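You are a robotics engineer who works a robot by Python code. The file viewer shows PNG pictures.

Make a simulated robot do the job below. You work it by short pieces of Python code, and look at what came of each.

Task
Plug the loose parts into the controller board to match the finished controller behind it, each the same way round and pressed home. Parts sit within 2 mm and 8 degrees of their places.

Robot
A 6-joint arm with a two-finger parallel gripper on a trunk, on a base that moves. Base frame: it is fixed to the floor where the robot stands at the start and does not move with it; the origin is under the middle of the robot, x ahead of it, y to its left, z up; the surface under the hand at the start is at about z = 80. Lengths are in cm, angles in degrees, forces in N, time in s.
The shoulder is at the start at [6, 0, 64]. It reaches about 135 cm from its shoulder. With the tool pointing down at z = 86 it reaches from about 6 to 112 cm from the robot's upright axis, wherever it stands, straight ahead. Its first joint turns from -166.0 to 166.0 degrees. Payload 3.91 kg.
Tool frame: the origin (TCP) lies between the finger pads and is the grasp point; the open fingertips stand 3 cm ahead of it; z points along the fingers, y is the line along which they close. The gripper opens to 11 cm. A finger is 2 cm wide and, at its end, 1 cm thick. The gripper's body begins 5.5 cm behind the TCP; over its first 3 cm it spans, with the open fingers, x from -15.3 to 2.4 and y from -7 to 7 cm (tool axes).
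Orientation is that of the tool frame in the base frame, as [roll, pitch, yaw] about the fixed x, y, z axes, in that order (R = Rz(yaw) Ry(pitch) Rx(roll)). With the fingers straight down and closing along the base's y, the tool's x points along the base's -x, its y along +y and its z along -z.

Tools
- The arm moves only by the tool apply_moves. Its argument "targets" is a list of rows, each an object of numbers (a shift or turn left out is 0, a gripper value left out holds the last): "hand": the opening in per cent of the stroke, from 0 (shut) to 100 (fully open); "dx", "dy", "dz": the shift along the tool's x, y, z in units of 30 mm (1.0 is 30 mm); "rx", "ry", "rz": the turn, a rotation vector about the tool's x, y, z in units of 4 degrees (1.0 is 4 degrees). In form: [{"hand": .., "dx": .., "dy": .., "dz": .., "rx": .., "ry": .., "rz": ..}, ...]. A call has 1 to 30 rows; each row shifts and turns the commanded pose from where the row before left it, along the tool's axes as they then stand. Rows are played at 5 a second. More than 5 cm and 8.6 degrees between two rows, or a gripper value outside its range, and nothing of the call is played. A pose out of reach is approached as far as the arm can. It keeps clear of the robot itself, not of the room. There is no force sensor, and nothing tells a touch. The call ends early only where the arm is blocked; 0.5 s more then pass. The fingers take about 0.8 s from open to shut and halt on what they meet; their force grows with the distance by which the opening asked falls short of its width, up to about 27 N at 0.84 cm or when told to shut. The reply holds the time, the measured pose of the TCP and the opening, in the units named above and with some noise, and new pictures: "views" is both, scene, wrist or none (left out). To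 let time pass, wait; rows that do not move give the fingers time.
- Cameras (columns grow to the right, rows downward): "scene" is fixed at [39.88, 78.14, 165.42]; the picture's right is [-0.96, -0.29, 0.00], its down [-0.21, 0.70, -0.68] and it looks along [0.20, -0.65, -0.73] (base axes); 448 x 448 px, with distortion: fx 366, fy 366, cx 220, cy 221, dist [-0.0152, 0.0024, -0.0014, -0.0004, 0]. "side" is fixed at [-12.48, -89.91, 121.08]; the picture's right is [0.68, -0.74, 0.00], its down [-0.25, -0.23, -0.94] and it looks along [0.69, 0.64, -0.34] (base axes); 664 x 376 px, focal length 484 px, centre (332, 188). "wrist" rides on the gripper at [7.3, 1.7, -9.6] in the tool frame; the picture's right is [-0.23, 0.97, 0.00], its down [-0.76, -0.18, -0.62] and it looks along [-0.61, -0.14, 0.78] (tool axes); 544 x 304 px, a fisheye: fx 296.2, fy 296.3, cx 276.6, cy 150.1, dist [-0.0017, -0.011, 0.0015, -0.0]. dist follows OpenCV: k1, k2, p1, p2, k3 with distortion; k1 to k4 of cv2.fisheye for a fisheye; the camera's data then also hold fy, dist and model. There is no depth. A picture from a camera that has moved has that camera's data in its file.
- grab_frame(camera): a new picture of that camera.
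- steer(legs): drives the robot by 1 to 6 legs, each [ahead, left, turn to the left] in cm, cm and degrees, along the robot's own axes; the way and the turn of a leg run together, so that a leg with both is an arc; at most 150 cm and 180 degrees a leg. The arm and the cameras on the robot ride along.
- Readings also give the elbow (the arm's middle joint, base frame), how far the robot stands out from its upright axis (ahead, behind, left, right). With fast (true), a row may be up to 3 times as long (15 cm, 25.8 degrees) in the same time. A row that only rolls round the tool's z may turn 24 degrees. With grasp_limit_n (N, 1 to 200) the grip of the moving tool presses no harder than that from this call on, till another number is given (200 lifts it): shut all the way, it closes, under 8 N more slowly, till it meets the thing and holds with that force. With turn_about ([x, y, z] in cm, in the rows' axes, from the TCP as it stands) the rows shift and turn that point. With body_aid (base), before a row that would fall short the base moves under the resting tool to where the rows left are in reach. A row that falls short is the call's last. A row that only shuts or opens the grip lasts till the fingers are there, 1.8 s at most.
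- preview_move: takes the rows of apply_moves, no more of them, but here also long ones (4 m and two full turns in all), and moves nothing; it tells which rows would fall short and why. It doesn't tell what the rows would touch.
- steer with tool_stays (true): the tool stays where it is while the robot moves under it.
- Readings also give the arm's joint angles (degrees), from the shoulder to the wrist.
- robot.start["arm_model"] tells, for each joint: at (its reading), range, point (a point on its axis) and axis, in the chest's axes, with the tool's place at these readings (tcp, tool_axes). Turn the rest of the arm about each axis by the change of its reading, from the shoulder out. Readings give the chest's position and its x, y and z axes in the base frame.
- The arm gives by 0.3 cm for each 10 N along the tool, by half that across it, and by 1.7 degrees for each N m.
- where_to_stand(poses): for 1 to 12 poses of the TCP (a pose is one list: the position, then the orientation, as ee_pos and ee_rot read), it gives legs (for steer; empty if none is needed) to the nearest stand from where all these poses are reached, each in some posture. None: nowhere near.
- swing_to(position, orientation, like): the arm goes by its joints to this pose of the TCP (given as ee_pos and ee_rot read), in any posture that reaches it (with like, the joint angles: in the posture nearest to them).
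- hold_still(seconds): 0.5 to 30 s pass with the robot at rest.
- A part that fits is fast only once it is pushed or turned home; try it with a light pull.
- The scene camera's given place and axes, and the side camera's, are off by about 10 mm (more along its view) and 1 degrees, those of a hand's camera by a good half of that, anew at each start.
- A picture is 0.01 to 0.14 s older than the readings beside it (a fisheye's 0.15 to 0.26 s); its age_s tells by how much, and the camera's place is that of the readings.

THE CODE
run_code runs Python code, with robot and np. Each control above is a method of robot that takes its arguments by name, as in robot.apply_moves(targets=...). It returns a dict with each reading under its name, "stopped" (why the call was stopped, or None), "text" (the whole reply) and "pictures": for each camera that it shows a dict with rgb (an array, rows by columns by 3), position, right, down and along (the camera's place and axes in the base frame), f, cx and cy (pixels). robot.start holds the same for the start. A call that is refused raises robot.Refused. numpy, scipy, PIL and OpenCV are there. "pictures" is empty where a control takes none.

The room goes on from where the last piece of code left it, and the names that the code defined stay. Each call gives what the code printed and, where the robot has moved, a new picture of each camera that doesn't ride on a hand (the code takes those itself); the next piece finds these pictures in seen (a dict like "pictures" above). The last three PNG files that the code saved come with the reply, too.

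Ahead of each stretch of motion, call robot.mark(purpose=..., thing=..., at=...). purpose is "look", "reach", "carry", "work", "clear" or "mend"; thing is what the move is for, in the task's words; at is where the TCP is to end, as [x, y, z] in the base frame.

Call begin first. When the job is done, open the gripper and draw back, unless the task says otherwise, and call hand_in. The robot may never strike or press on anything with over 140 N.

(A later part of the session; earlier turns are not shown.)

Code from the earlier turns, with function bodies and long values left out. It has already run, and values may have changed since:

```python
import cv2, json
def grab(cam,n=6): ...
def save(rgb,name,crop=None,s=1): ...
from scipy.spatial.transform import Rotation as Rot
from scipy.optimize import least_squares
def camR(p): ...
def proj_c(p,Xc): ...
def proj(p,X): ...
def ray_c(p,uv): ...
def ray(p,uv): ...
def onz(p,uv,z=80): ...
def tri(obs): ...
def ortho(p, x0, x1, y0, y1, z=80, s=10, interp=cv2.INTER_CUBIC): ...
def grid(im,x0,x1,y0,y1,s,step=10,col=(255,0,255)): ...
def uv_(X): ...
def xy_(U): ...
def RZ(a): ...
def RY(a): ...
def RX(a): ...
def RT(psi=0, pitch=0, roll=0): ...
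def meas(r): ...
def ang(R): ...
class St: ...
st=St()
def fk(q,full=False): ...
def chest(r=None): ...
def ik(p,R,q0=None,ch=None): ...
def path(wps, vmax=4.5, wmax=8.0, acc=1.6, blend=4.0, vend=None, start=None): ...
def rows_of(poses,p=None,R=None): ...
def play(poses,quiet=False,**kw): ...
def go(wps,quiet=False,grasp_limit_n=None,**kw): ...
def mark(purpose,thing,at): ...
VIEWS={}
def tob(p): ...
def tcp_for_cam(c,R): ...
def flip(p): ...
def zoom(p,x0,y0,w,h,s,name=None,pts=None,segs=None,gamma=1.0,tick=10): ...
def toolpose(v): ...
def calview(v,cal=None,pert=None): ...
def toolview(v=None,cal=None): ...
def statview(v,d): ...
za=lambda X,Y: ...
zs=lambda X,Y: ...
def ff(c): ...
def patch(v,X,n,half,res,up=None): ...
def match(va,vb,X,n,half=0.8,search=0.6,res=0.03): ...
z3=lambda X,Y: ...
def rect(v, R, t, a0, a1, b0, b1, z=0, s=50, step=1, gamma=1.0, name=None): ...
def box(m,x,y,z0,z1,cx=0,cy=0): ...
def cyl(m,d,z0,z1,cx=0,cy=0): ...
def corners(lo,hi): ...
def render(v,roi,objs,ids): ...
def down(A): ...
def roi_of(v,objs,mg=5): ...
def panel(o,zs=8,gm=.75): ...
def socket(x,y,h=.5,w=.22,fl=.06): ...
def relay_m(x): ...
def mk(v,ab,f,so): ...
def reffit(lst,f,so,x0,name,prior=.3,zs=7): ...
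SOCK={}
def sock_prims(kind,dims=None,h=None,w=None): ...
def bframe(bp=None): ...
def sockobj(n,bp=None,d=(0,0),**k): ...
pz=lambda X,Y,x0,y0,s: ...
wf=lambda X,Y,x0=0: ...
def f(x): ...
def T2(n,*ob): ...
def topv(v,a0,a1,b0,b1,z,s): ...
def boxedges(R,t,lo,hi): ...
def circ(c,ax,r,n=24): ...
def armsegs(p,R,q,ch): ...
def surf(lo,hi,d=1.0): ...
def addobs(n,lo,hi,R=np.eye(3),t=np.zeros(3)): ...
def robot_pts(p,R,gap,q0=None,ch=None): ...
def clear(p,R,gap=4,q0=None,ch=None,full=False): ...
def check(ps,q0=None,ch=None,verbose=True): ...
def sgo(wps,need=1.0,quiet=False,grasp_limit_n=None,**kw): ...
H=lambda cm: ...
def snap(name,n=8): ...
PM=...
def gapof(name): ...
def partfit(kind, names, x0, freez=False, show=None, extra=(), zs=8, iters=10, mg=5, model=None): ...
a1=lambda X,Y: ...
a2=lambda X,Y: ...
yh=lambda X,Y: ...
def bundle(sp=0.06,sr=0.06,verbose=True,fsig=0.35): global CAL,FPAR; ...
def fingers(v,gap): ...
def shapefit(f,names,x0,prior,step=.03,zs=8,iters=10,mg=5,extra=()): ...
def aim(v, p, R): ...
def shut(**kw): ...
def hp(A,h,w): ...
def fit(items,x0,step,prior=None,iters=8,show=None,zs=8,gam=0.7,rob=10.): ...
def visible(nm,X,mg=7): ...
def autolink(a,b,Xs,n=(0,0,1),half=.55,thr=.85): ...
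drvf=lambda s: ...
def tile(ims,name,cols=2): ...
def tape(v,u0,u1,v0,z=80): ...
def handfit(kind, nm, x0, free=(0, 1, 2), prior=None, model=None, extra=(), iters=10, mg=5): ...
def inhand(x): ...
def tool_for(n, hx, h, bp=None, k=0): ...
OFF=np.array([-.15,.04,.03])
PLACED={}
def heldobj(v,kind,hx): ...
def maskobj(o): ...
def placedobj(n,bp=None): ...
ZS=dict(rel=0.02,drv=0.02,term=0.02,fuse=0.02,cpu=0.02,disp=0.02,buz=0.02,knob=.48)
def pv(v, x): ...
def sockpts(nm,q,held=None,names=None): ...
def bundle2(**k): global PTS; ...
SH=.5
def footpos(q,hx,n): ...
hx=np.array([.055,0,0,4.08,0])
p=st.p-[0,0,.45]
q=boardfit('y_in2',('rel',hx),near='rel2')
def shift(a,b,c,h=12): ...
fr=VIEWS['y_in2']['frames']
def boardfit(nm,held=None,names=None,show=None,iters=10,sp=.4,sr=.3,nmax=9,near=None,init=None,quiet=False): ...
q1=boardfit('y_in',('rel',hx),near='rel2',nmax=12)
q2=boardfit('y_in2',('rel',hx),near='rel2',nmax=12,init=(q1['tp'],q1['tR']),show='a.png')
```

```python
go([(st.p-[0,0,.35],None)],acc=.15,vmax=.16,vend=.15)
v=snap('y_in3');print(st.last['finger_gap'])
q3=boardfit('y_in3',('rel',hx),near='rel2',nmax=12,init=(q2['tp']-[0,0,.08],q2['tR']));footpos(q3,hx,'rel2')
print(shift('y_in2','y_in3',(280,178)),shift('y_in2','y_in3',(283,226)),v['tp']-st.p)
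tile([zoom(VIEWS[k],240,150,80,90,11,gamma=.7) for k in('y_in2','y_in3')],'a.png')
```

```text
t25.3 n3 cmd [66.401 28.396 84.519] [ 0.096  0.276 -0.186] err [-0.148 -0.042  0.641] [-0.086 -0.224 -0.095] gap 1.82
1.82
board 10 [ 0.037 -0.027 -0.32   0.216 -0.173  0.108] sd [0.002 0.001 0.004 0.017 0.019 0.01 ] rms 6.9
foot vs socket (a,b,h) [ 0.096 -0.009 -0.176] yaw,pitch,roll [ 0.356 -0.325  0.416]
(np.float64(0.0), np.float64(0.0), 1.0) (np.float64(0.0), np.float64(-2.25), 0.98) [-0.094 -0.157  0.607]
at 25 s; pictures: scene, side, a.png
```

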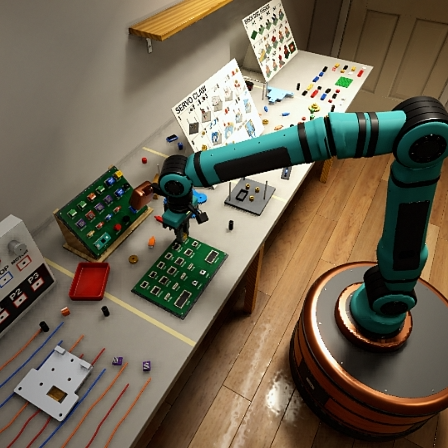

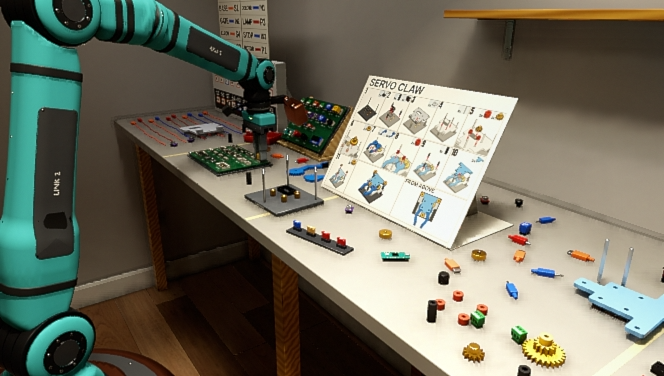

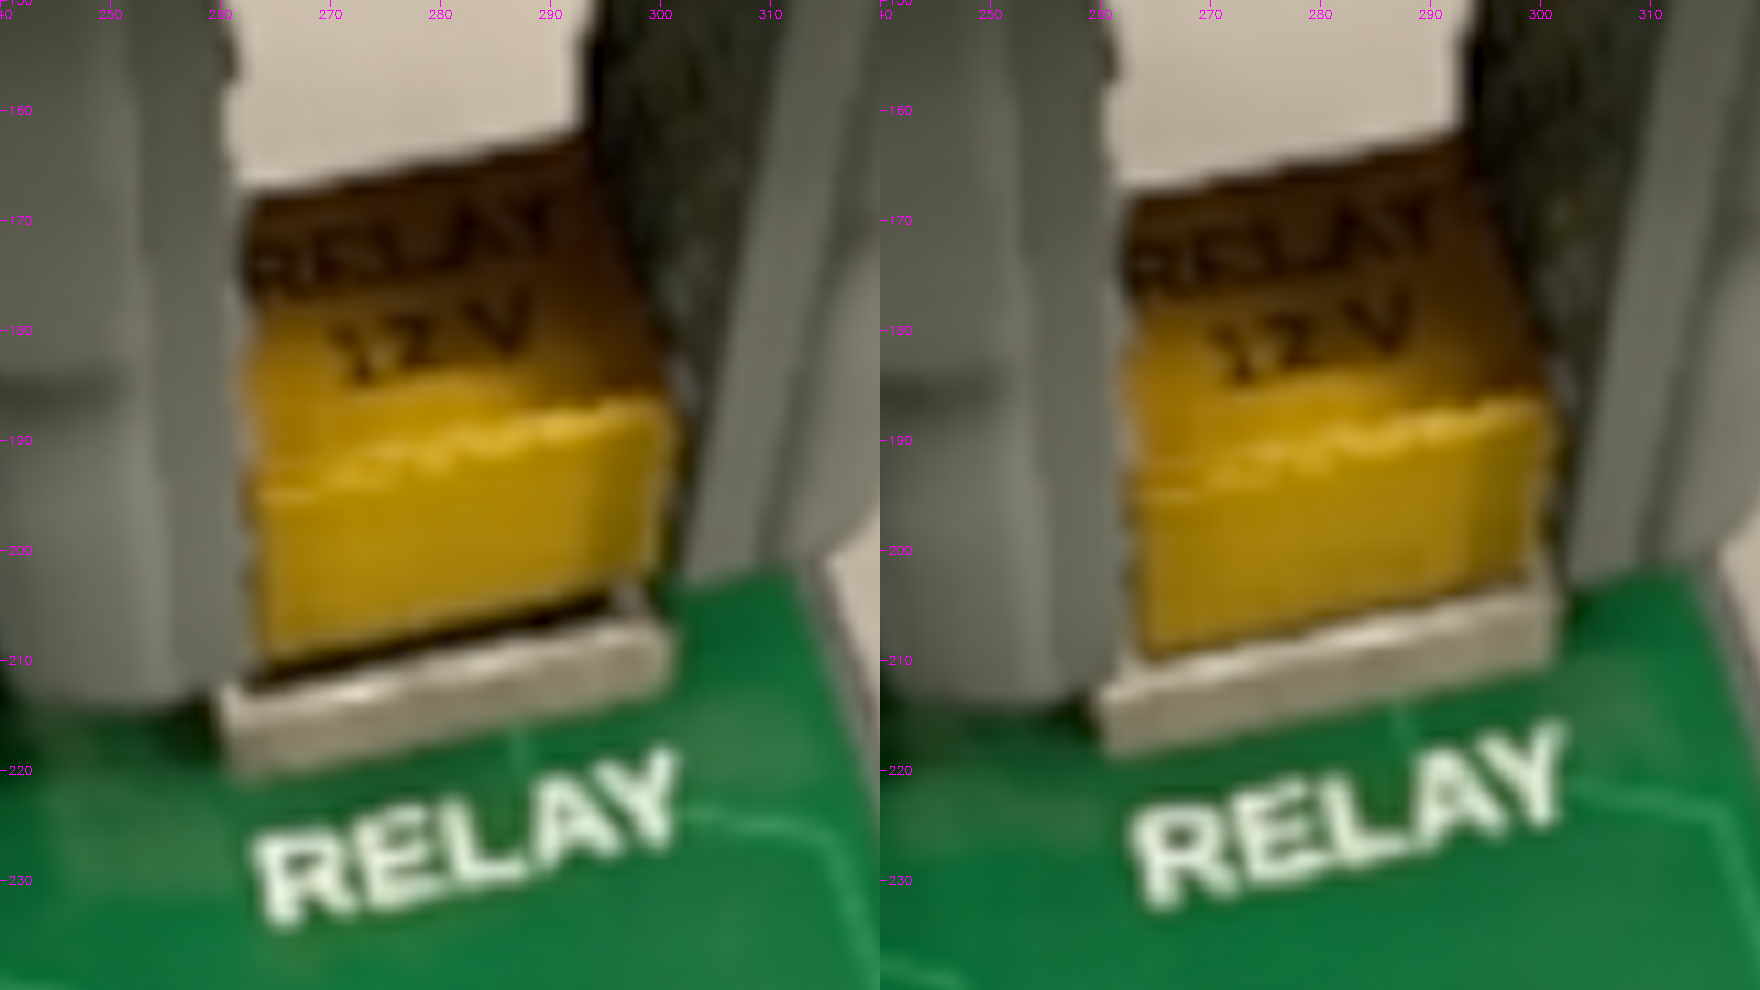

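```python
def look(nm,n=8):
    st.last=robot.hold_still(seconds=0.5);return snap(nm,n)
v=look('y_in4')
q4=boardfit('y_in4',('rel',hx),near='rel2',nmax=12,init=(q3['tp'],q3['tR']));footpos(q4,hx,'rel2');print(v['tp']-st.p,meas(st.last)[0]-st.p)
go([(st.p+[0,0,.62],None)],acc=.25,vmax=.3,vend=.2)
v=look('y_pull')
q5=boardfit('y_pull',('rel',hx),near='rel2',nmax=12,init=(q3['tp']+[0,0,.08],q3['tR']));footpos(q5,hx,'rel2');print(v['tp']-st.p,meas(st.last)[0]-st.p)
print(shift('y_in4','y_pull',(280,178)),shift('y_in4','y_pull',(283,224)))
tile([zoom(VIEWS[k],240,150,80,90,11,gamma=.7) for k in('y_in4','y_pull')],'a.png')
```

```text
board 10 [ 0.01   0.005 -0.01  -0.096  0.072 -0.012] sd [0.002 0.001 0.004 0.017 0.018 0.009] rms 6.6
foot vs socket (a,b,h) [ 0.101 -0.011 -0.186] yaw,pitch,roll [ 0.345 -0.253  0.32 ]
[-0.087 -0.157  0.612] [-0.148 -0.042  0.641]
t26.6 n3 cmd [66.401 28.396 85.139] [ 0.096  0.276 -0.186] err [-0.141 -0.03   0.021] [-0.186 -0.025  0.004] gap 1.82
board 10 [ 0.008  0.015 -0.091 -0.182  0.012  0.001] sd [0.002 0.001 0.003 0.016 0.017 0.01 ] rms 6.6
foot vs socket (a,b,h) [ 0.103 -0.008 -0.187] yaw,pitch,roll [ 0.358 -0.312  0.234]
[-0.092 -0.153 -0.006] [-0.141 -0.03   0.021]
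(np.float64(0.0), np.float64(0.0), 1.0) (np.float64(0.0), np.float64(0.0), 1.0)
at 27 s; pictures: scene, side, a.png
```

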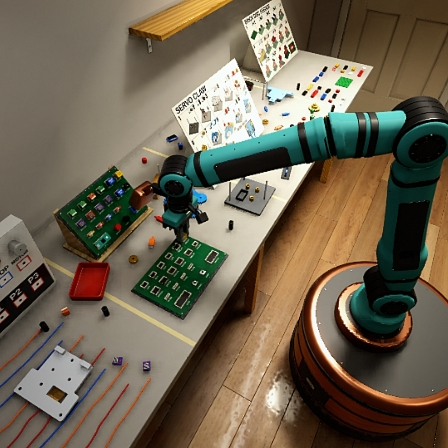

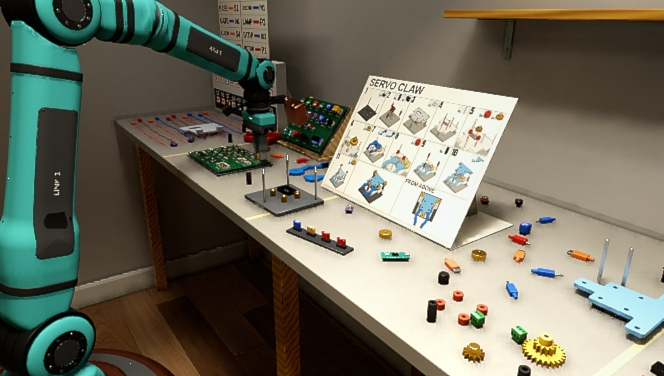

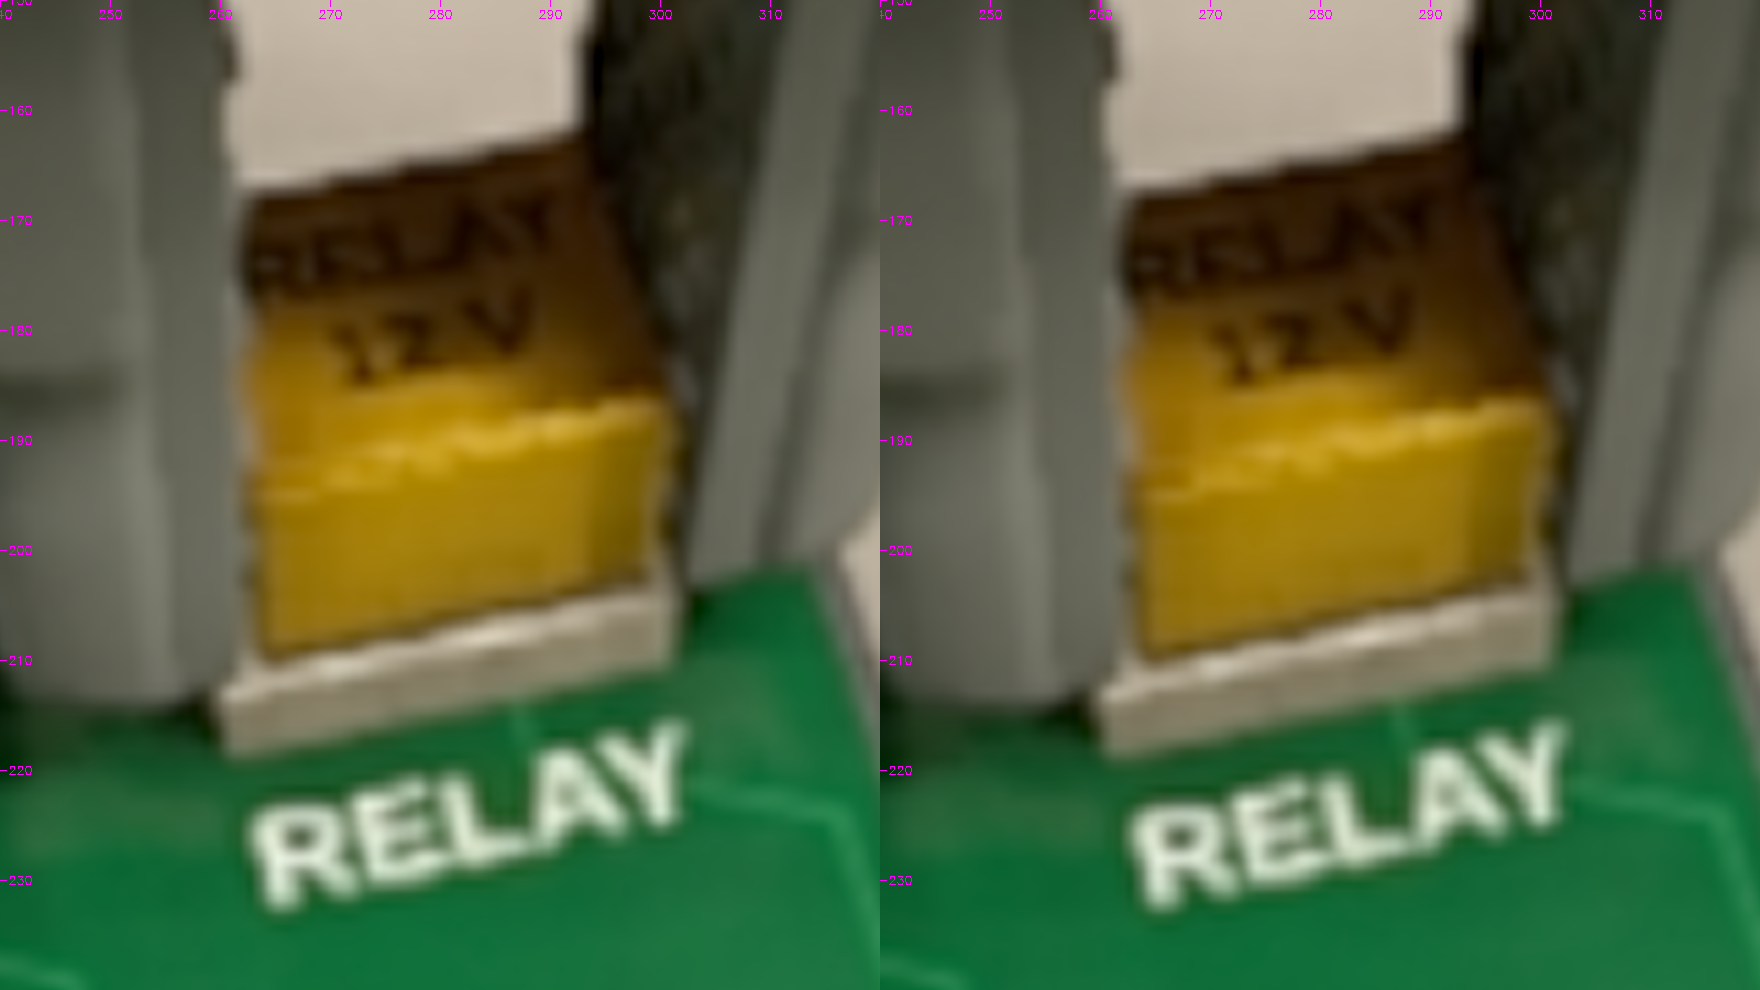

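```python
ZT=79.95
for k in ZS:
    if k!='knob': ZS[k]=.03
PLACED['rel2']=('rel',0)
def release(w,thing):
    mark('clear',thing,st.p+[0,0,4]);play([(st.p,st.R,H(w))],quiet=True)
release(2.6,'yellow relay')
mark('reach','purple driver',(59.7,66.3,83.6))
Rg=RT(-60);tg=np.array([59.72,66.33,87.3])-OFF
sgo([(st.p+[0,0,5],None),(tg+[0,0,3],Rg,H(3.6)),(tg,Rg)],blend=3.5,vend=.8)
v=look('d2_hover');print(v['tp']-st.p)
x=partfit('drv',['d2_hover'],[59.72,66.33,-60,ZT]);xd2=x;P_=panel(fit.out[0])
x=partfit('drv',['d2_hover'],[53.1,64,38,ZT]);xd1=x;P_+=panel(fit.out[0])
tile(P_,'b.png',cols=4);save(v['rgb'],'a.png',None,3)
```

```text
rows 15 nearest [(2.2, 'finger', 'plate', 14), (5.0, 'brown', 'model', 0), (7.1, 'finger', 'pin6', 8)] joint margin 35 ik 0.00
t31.1 n15 cmd [59.87 66.29 87.27] [-60.  -0.   0.] err [-0.004  0.241  0.21 ] [0.023 0.36  0.001] gap 3.61
[-0.065  0.068  0.128]
drv [ 59.711  66.286 -59.974  79.95 ] sd [0.005 0.005 0.285] rms 6.4
drv [53.121 63.946 37.866 79.95 ] sd [0.005 0.006 0.339] rms 6.3
at 32 s; pictures: scene, side, b.png, a.png
```

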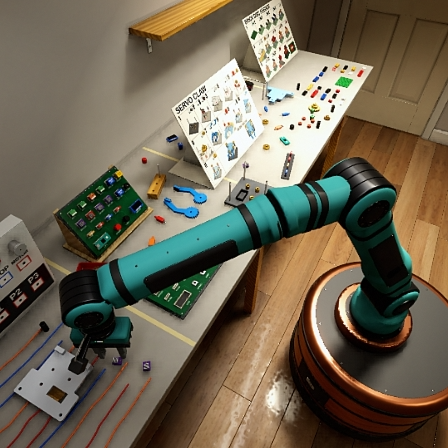

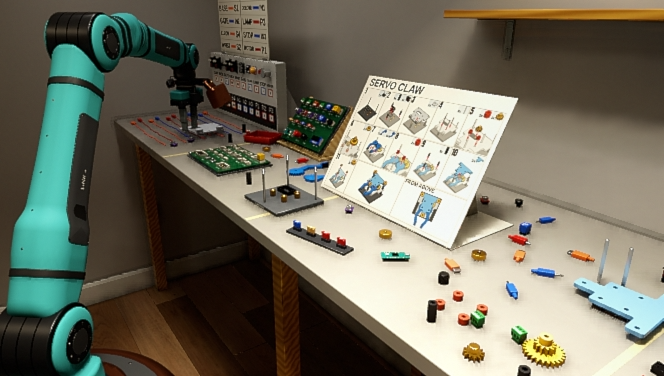

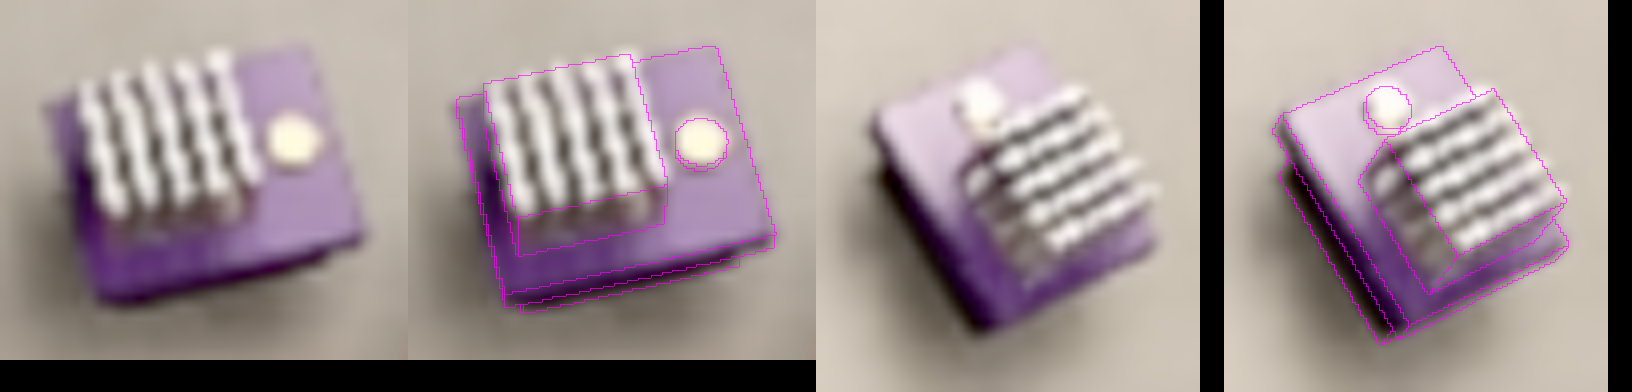

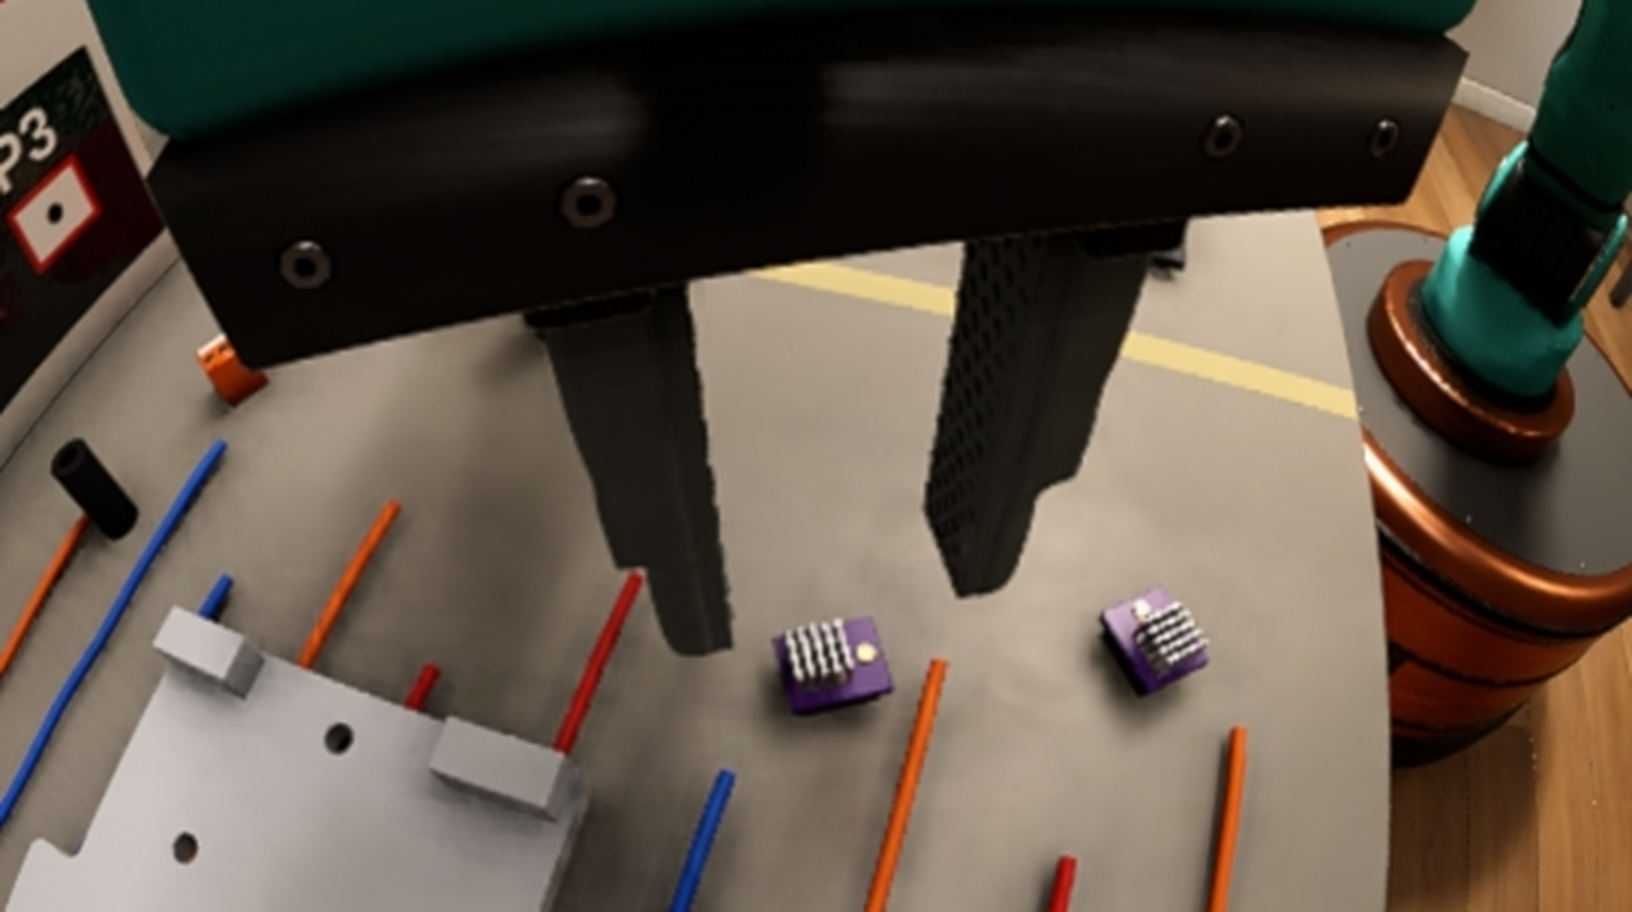

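```python
def grasp(v,x,psi,tip,w,dz=0.,dxy=(0,0),pitch=0,nm=None,kw={}):
    R=RT(psi,pitch);c=np.array([x[0]+dxy[0],x[1]+dxy[1],ZT+tip]);p,R=aim(v,c-R@[0,0,3],R);p[2]+=dz
    d=st.p[2]-p[2]
    go([(p+[0,0,min(1.8,.55*d)],R,H(w)),(p,R,H(w))],acc=1.1,vend=.5,blend=.8)
    shut(**kw);return look(nm)
v=grasp(v,xd2,-60,.62,3.2,nm='d2_grip');print(v['tp'],meas(st.last)[0],st.last['finger_gap'])
zf=(v['tp'][2]+meas(st.last)[0][2])/2-ZT
hx=handfit('drv','d2_grip',[0,0,0,zf,0]);tile(panel(fit.out[0],12),'a.png')
```

```text
t33.1 n5 cmd [59.776 66.218 83.442] [-60.068   0.159  -0.281] err [-0.191  0.048  0.228] [-0.126  0.136  0.168] gap 3.21
t33.6 n1 cmd [59.776 66.218 83.442] [-60.068   0.159  -0.281] err [-0.183  0.203  0.208] [-0.349  0.122  0.167] gap 1.98
[59.53  66.183 83.461] [59.592 66.421 83.65 ] 1.98
in hand [ 0.054 -0.027 -2.53   3.606  0.   ] sd [0.011 0.008 0.763] rms 7.3
at 34 s; pictures: scene, side, a.png
```

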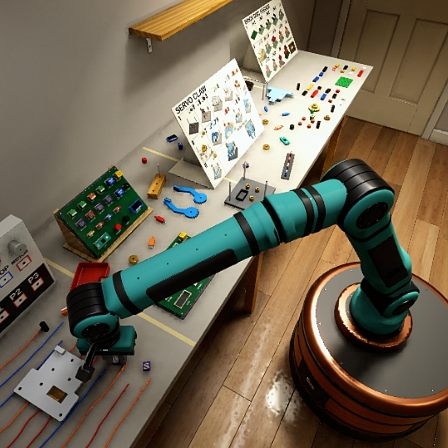

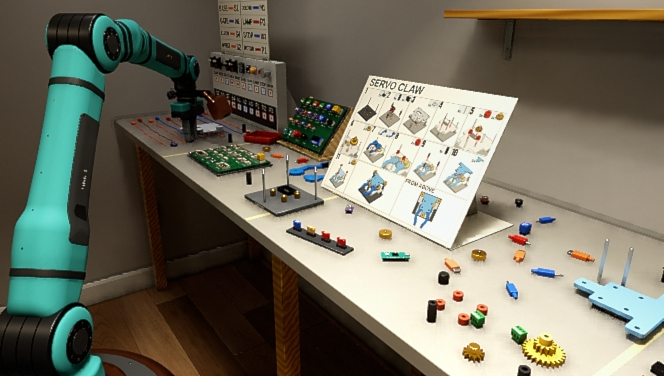

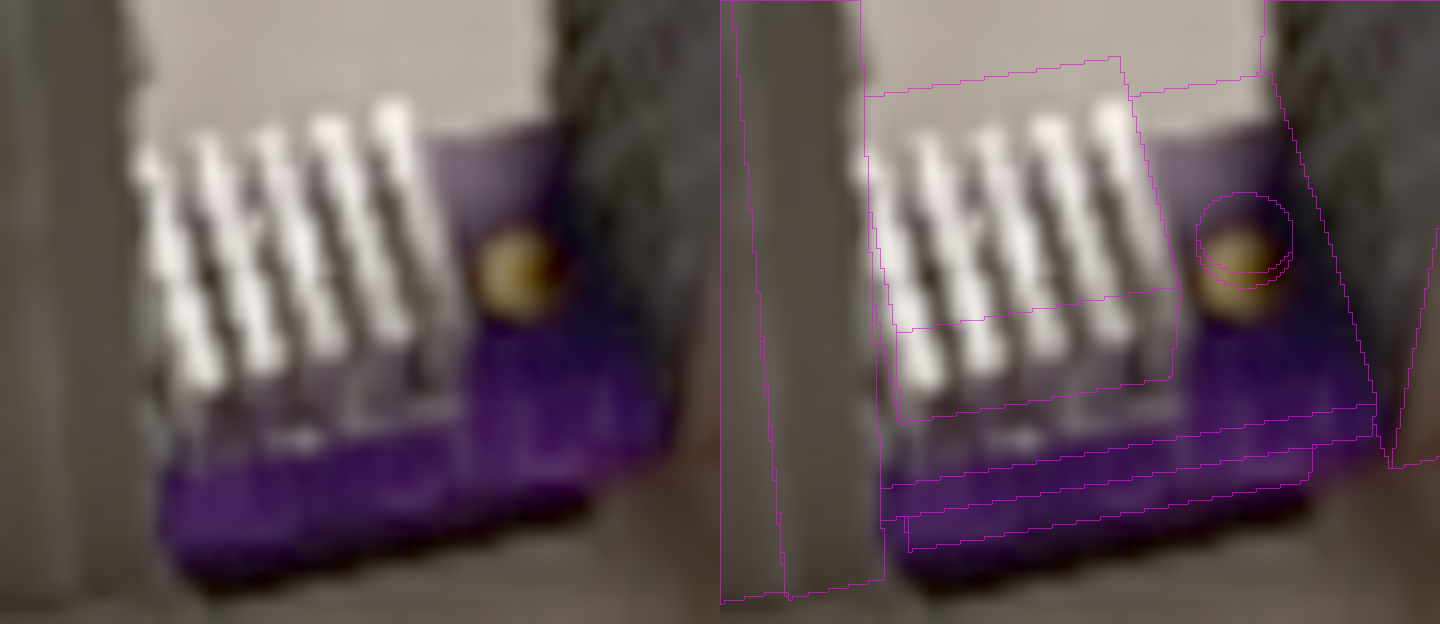

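```python
def handfit2(kind,nm,x0,free=(0,),rng=.4,**k):
    best=None
    import io,contextlib
    for d in np.arange(-rng,rng+.01,.08):
        x=np.array(x0,float);x[0]+=d
        with contextlib.redirect_stdout(io.StringIO()): handfit(kind,nm,x,free=(0,),iters=0,mg=8,**k)
        if best is None or fit.rms<best[0]: best=(fit.rms,x)
    return handfit(kind,nm,best[1],free=free,**k)
hx=handfit2('drv','d2_grip',[0,0,0,zf,0],free=(0,1,2));tile(panel(fit.out[0],12),'a.png')
def relpose(a,b,Xs,va_=None,half=.55,sp=.2,sr=.15,thr=.85,init=None):
    # pose of view b, from flat-ish features whose places are taken from view a
    va_=va_ or calview(VIEWS[a]);vb_=calview(VIEWS[b]);ob=[]
    for X in Xs:
        if visible(a,X) and visible(b,X):
            ub,c=match(va_,vb_,X,(0,0,1),half=half,search=.45)
            if c>thr: ob.append((X,ub))
    X=np.array([o[0] for o in ob]);U=np.array([o[1] for o in ob])
    s=least_squares(lambda x:np.r_[((proj(pv(vb_,x),X)-U)/.3).ravel(),x[:3]/sp,x[3:]/sr],np.zeros(6),loss='soft_l1')
    print('rel',len(ob),s.x,'res',np.round(s.fun[:-6]*.3,1));return pv(vb_,s.x),ob
vh=calview(VIEWS['d2_hover'])
Xs=list(onz(vh,[z3(*a) for a in[(636,576),(938,662),(727,773),(1238,730),(1066,860),(393,505),(430,668),(226,578),(220,444)]],80.35))+list(onz(vh,[z3(339,738),z3(185,848)],81.7))+list(onz(vh,[z3(1143,608)],ZT+1.0))
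qb,ob=relpose('d2_hover','d2_grip',Xs);print(qb['tp'],qb['tp']-vh['tp'],VIEWS['d2_grip']['cmd'][0]-VIEWS['d2_hover']['cmd'][0])
for X,ub in ob: print(tri([(vh,proj(vh,X)[0]),(calview(VIEWS['d2_grip']),ub)]))
print(tape(vh,48,50,54),tape(vh,58,60,54))
```

```text
in hand [-0.19  -0.001 -0.799  3.606  0.   ] sd [0.004 0.006 0.364] rms 6.1
rel 8 [ 0.192  0.016  0.163 -0.024  0.034 -0.08 ] res [ 0.  -0.5 -0.2  0.2  0.3 -0.3  0.1  0.3 -0.1  0.1  0.2 -0.1 -0.1  0.  -0.2  0.1]
[59.722 66.199 83.624] [-0.083 -0.159 -3.774] [-0.094 -0.072 -3.828]
(array([50.699, 65.462, 80.196]), [array([0.7, 0.8]), array([-0.9, -0.9])])
(array([54.314, 69.273, 80.982]), [array([0.9, 0.9]), array([-1.2, -1.1])])
(array([72.281, 64.737, 79.058]), [array([ 0.3, -0.2]), array([-0.3,  0.2])])
(array([68.826, 68.537, 78.927]), [array([ 0.4, -0.4]), array([-0.4,  0.4])])
(array([76.008, 68.587, 79.111]), [array([ 0.2, -0.2]), array([-0.2,  0.2])])
(array([79.492, 64.812, 79.26 ]), [array([ 0.1, -0.1]), array([-0.1,  0.1])])
(array([69.295, 71.283, 80.262]), [array([ 0.2, -0.2]), array([-0.2,  0.3])])
(array([71.637, 75.367, 80.371]), [array([-0.1,  0.2]), array([ 0.1, -0.2])])
(np.float64(54.51917070307301), np.float64(53.2985643031179)) (np.float64(54.442132035175995), np.float64(53.22964668941681))
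at 34 s; pictures: a.png
```

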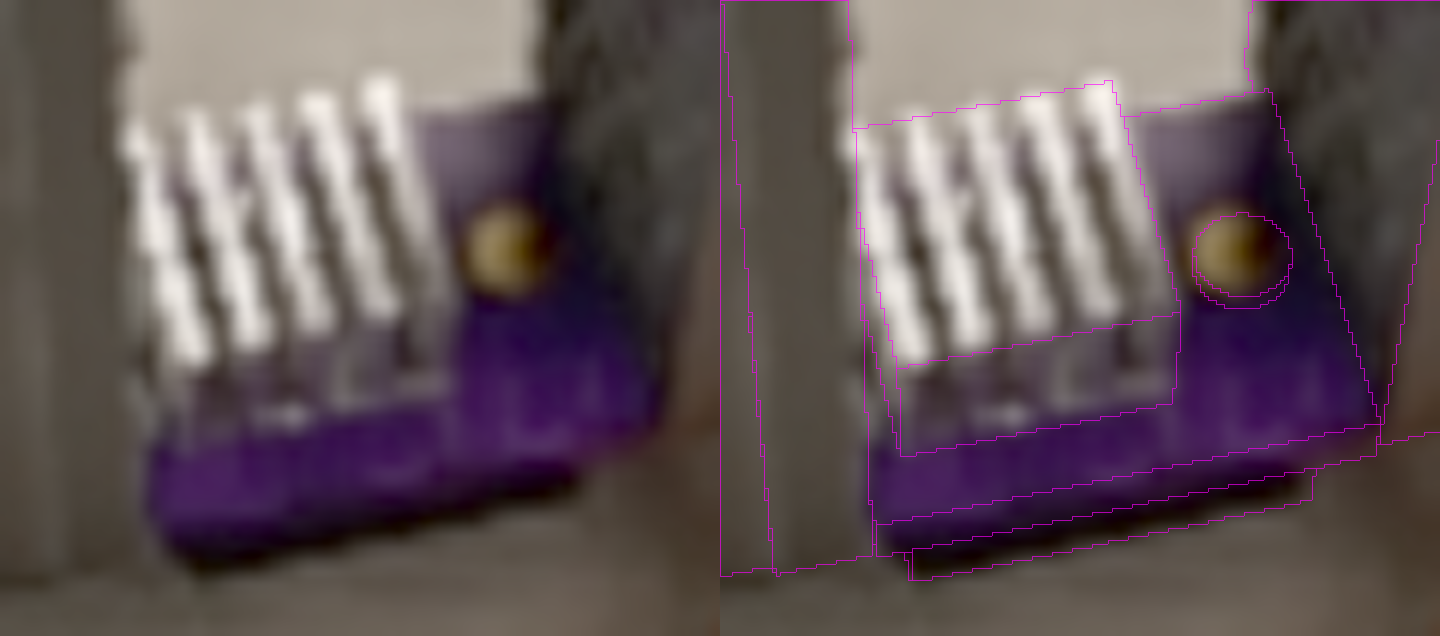

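```python
OFF=np.array([-.125,0,.08])
def look(nm,n=8,free=True):
    st.last=robot.hold_still(seconds=0.5);snap(nm,n);V=VIEWS[nm];p,R=toolpose(V)
    if free:  # in free air the command is a better guess than one noisy reading
        V['pert']=np.r_[.7*(st.p+OFF-p),0,0,0]
    return calview(V)
def footpos(q,hx,n,k=0):
    R_,t_=inhand(hx);R,t=bframe();d=R.T@(q['tp']+q['tR']@t_-t)-[*SOCK[n][:2],0];e=Rot.from_matrix((R@RZ(k)).T@q['tR']@R_).as_euler('ZYX',degrees=True)
    print('foot vs socket (a,b,h)',d,'yaw,pitch,roll',e);return d
J=St()
def carry(thing,kind,n,hx,via=None,h=2.1,k=0,need=1.0,lift=6,**kw):
    J.thing,J.kind,J.n,J.hx,J.k=thing,kind,n,np.array(hx,float),k
    p,R=tool_for(n,J.hx,h,k=k);p=p-OFF;mark('carry',thing,p-[0,0,h])
    wps=(via if via is not None else [(st.p+[0,0,lift],None)])+[(p+[0,0,3],R),(p,R)]
    sgo(wps,need=need,**{**dict(blend=4,vend=.8),**kw});return over()
def over(tag='_over',nmax=10):
    nm=J.n+tag;v=look(nm);J.nm=nm
    J.q=boardfit(nm,(J.kind,J.hx),near=J.n,nmax=nmax);P_=[panel(o,4)[1] for o in fit.out]
    print('gap',st.last['finger_gap'],'seen-cmd',J.q['tp']-st.p);footpos(J.q,J.hx,J.n,J.k)
    tile(P_,'b.png',cols=5);show_hand(J.q,'a.png');return J.q
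def show_hand(q,name,extra=()):
    ob=[heldobj(q,J.kind,J.hx),sockobj(J.n),fingers(q,st.last['finger_gap'])];r=roi_of(q,ob[:2],8);ids={}
    I=render(q,r,ob,ids);Y=255*(np.clip(q['rgb'][r[1]:r[3],r[0]:r[2]],0,255)/255)**.7
    tile(panel((q,r,ob,Y,None,I),9,gm=1.)+list(extra),name,cols=2)
hx=np.array([-.19,0,0,3.6,0])
q=carry('purple driver','drv','drv1',hx)
```

```text
rows 14 nearest [(2.5, 'finger', 'plate', 0), (7.3, 'rail', 'plate', 0), (7.4, 'brown', 'pin6', 0)] joint margin 37 ik 0.00
t37.4 n14 cmd [63.081 46.961 86.867] [-0.149 -0.     0.   ] err [-0.131  0.055  0.213] [-0.1    0.1   -0.051] gap 1.98
board 10 [-0.057 -0.005  0.048  0.23   0.024  0.302] sd [0.003 0.002 0.005 0.021 0.025 0.011] rms 7.0
gap 1.98 seen-cmd [-0.167 -0.03   0.175]
foot vs socket (a,b,h) [-0.043 -0.022  2.195] yaw,pitch,roll [0.238 0.005 0.151]
at 38 s; pictures: scene, side, b.png, a.png
```

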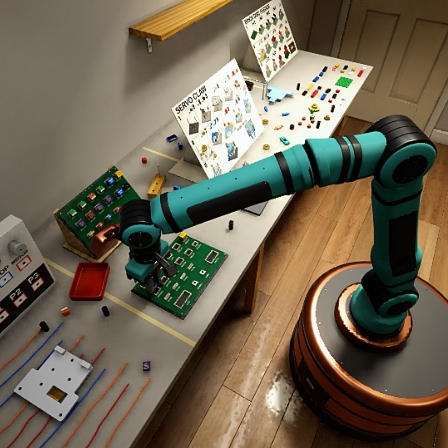

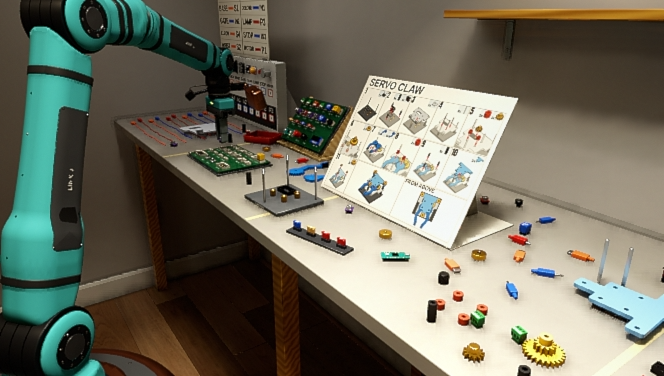

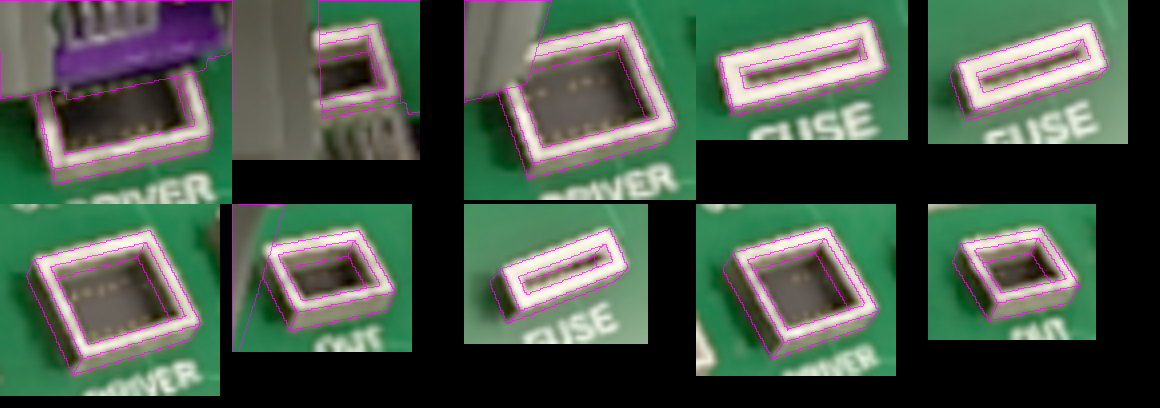

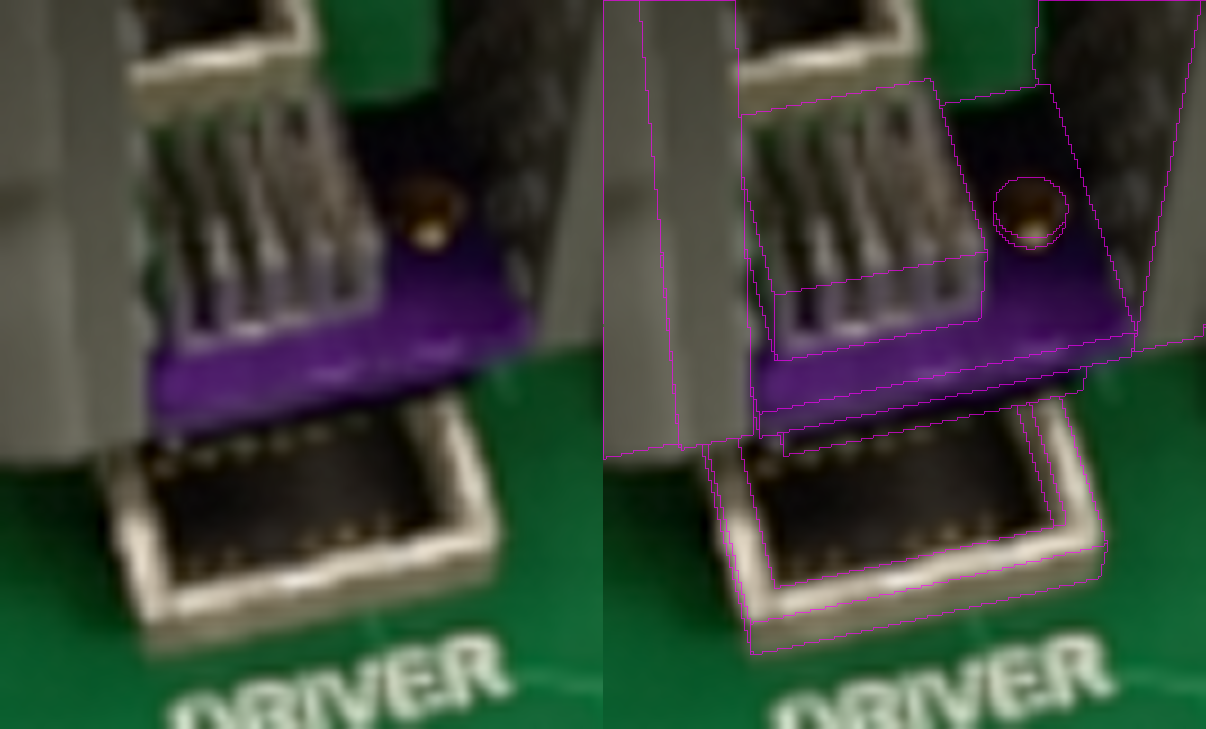

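```python
def seat(press=.45,da=(0,0)):
    p,R=aim(J.q,*tool_for(J.n,J.hx,ZS[J.kind],k=J.k));p=p+[da[0],da[1],0];J.home=p.copy();mark('work',J.thing,p)
    hs=[1.5,.95,.62,.4,.2,0,-press/2,-press];top=st.p[2]-p[2]
    if J.kind=='knob': hs=[1.9,1.4,1.05,.8,.6,.4,.2,0,-press/2,-press]
    hs=[h for h in hs if h<top-.3];ps=[]
    for i,h in enumerate(hs):
        t=min(1,(i+1)/2);ps.append((np.r_[st.p[:2]+t*(p[:2]-st.p[:2]),p[2]+h],st.R@Rot.from_rotvec(t*Rot.from_matrix(st.R.T@R).as_rotvec()).as_matrix(),st.hand))
    play(ps);return seen_in('_in')
def seen_in(tag,z=None):
    nm=J.n+tag;v=look(nm,free=False);R=J.q['tR']@VIEWS[J.nm]['cmd'][1].T@st.R
    p0=J.q['tp']+(st.p-VIEWS[J.nm]['cmd'][0]);p0[2]=(v['tp'][2]+meas(st.last)[0][2]-.08)/2+(J.q['tp'][2]-VIEWS[J.nm]['cmd'][0][2]-OFF[2]) if z is None else z
    q=boardfit(nm,(J.kind,J.hx),near=J.n,nmax=10,init=(p0,R),quiet=True);rms=fit.rms;J.qi=q
    J.d=footpos(q,J.hx,J.n,J.k);give=(q['tp']-st.p)-(J.q['tp']-VIEWS[J.nm]['cmd'][0])
    c=proj(q,heldobj(q,J.kind,J.hx)[1]+[0,0,max(hi[2] for k,m,lo,hi in PM[J.kind])*.8])[0]
    print('give',give,'rms %.1f'%rms,'gap',st.last['finger_gap'],'slip px',np.array(shift(J.nm,nm,c,9)));show_hand(q,'a.png');return q
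def pull(up=.15):
    z=J.qi['tp'][2];give=(J.qi['tp']-st.p)-(J.q['tp']-VIEWS[J.nm]['cmd'][0]);h0=J.d[2]
    go([(st.p+[0,0,give[2]+up],None)],acc=.3,vmax=.35,vend=.2,quiet=True);seen_in('_pull',z);print('rose by %.3f'%(J.d[2]-h0));return J.d[2]-h0
seat();
```

```text
t39.8 n8 cmd [63.124 46.991 84.251] [-0.387  0.005  0.151] err [-0.235  0.073  0.739] [0.051 0.105 0.187] gap 1.98
foot vs socket (a,b,h) [-0.082  0.03   0.122] yaw,pitch,roll [0.277 0.041 0.056]
give [-0.079  0.028  0.542] rms 7.1 gap 1.98 slip px [0.   0.25 0.74]
at 40 s; pictures: scene, side, a.png
```

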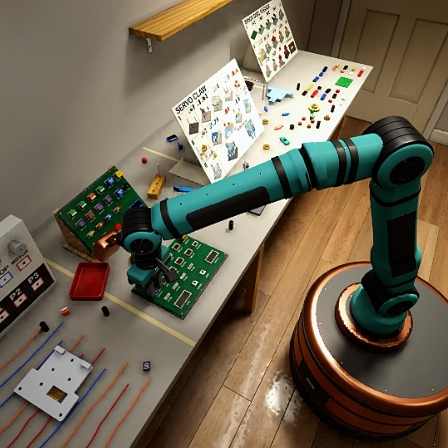

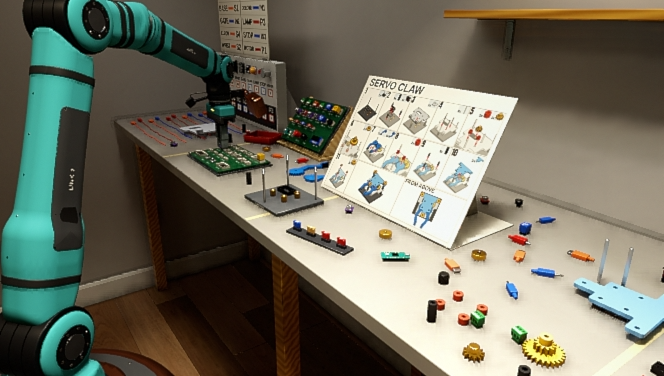

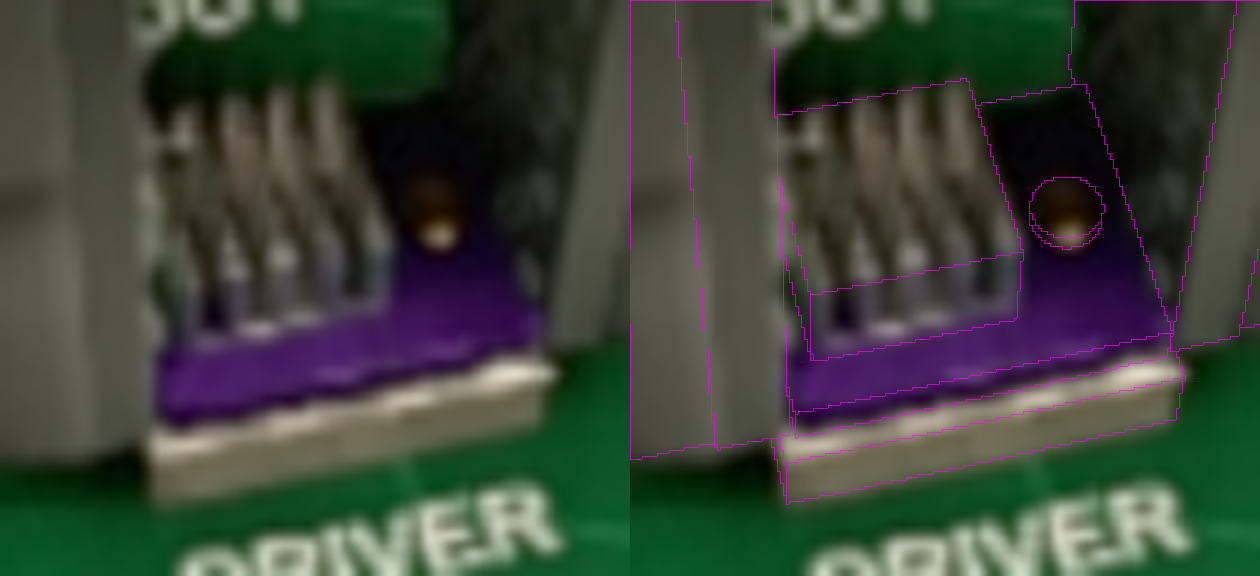

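```python
pull()
```

```text
foot vs socket (a,b,h) [-0.081  0.027  0.119] yaw,pitch,roll [ 0.274  0.098 -0.015]
give [-0.075  0.029 -0.154] rms 7.1 gap 1.98 slip px [0.  0.  0.7]
rose by -0.003
at 42 s; pictures: scene, side, a.png
```

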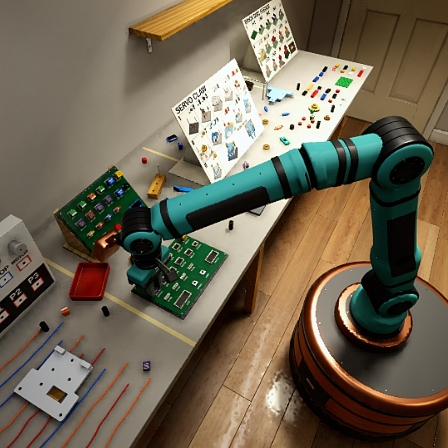

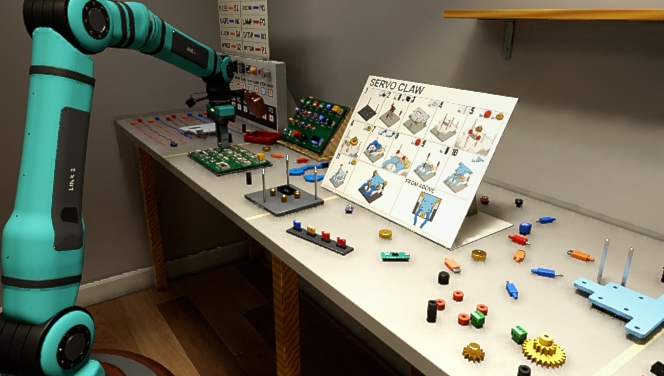

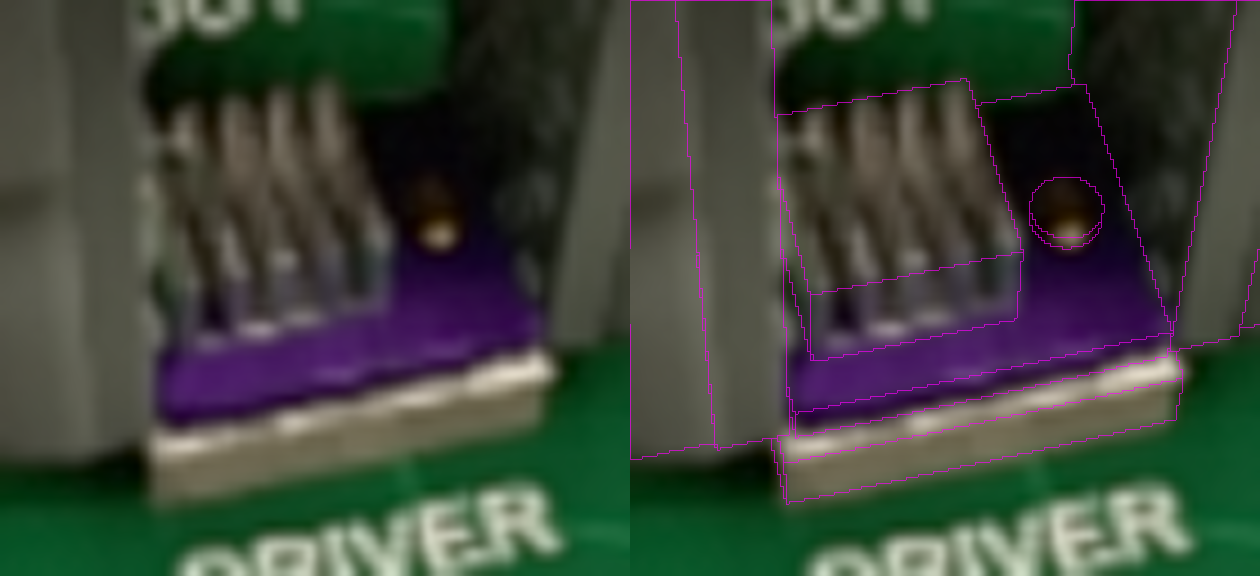

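```python
def done():
    PLACED[J.n]=(J.kind,J.k);release(st.last['finger_gap']+.65,J.thing)
def reach(thing,uv,psi,w,z=87.3,via=None,pitch=0,need=1.0,nm=None,lift=5,**kw):
    R=RT(psi,pitch);tg=np.array([uv[0],uv[1],z-3])-R@[0,0,3]-OFF;mark('reach',thing,tg-[0,0,z-83.6])
    wps=(via if via is not None else [(st.p+[0,0,lift],None)])+[(tg+[0,0,3],R,H(w)),(tg,R)]
    sgo(wps,need=need,**{**dict(blend=3.5,vend=.8),**kw});return look(nm)
done()
v=reach('purple driver',(53.12,63.95),37.9,3.6,nm='d1_hover')
xd1b=partfit('drv',['d1_hover'],xd1);tile(panel(fit.out[0]),'b.png');save(v['rgb'],'a.png',None,3)
```

```text
rows 11 nearest [(7.3, 'brown', 'model', 0), (9.0, 'brown', 'tray', 0), (9.5, 'finger', 'plate', 10)] joint margin 38 ik 0.00
t45.0 n11 cmd [53.245 63.95  87.22 ] [37.9 -0.   0. ] err [0.006 0.081 0.23 ] [-0.026  0.36  -0.001] gap 3.59
drv [52.975 63.903 38.18  79.95 ] sd [0.006 0.006 0.359] rms 5.4
at 45 s; pictures: scene, side, b.png, a.png
```

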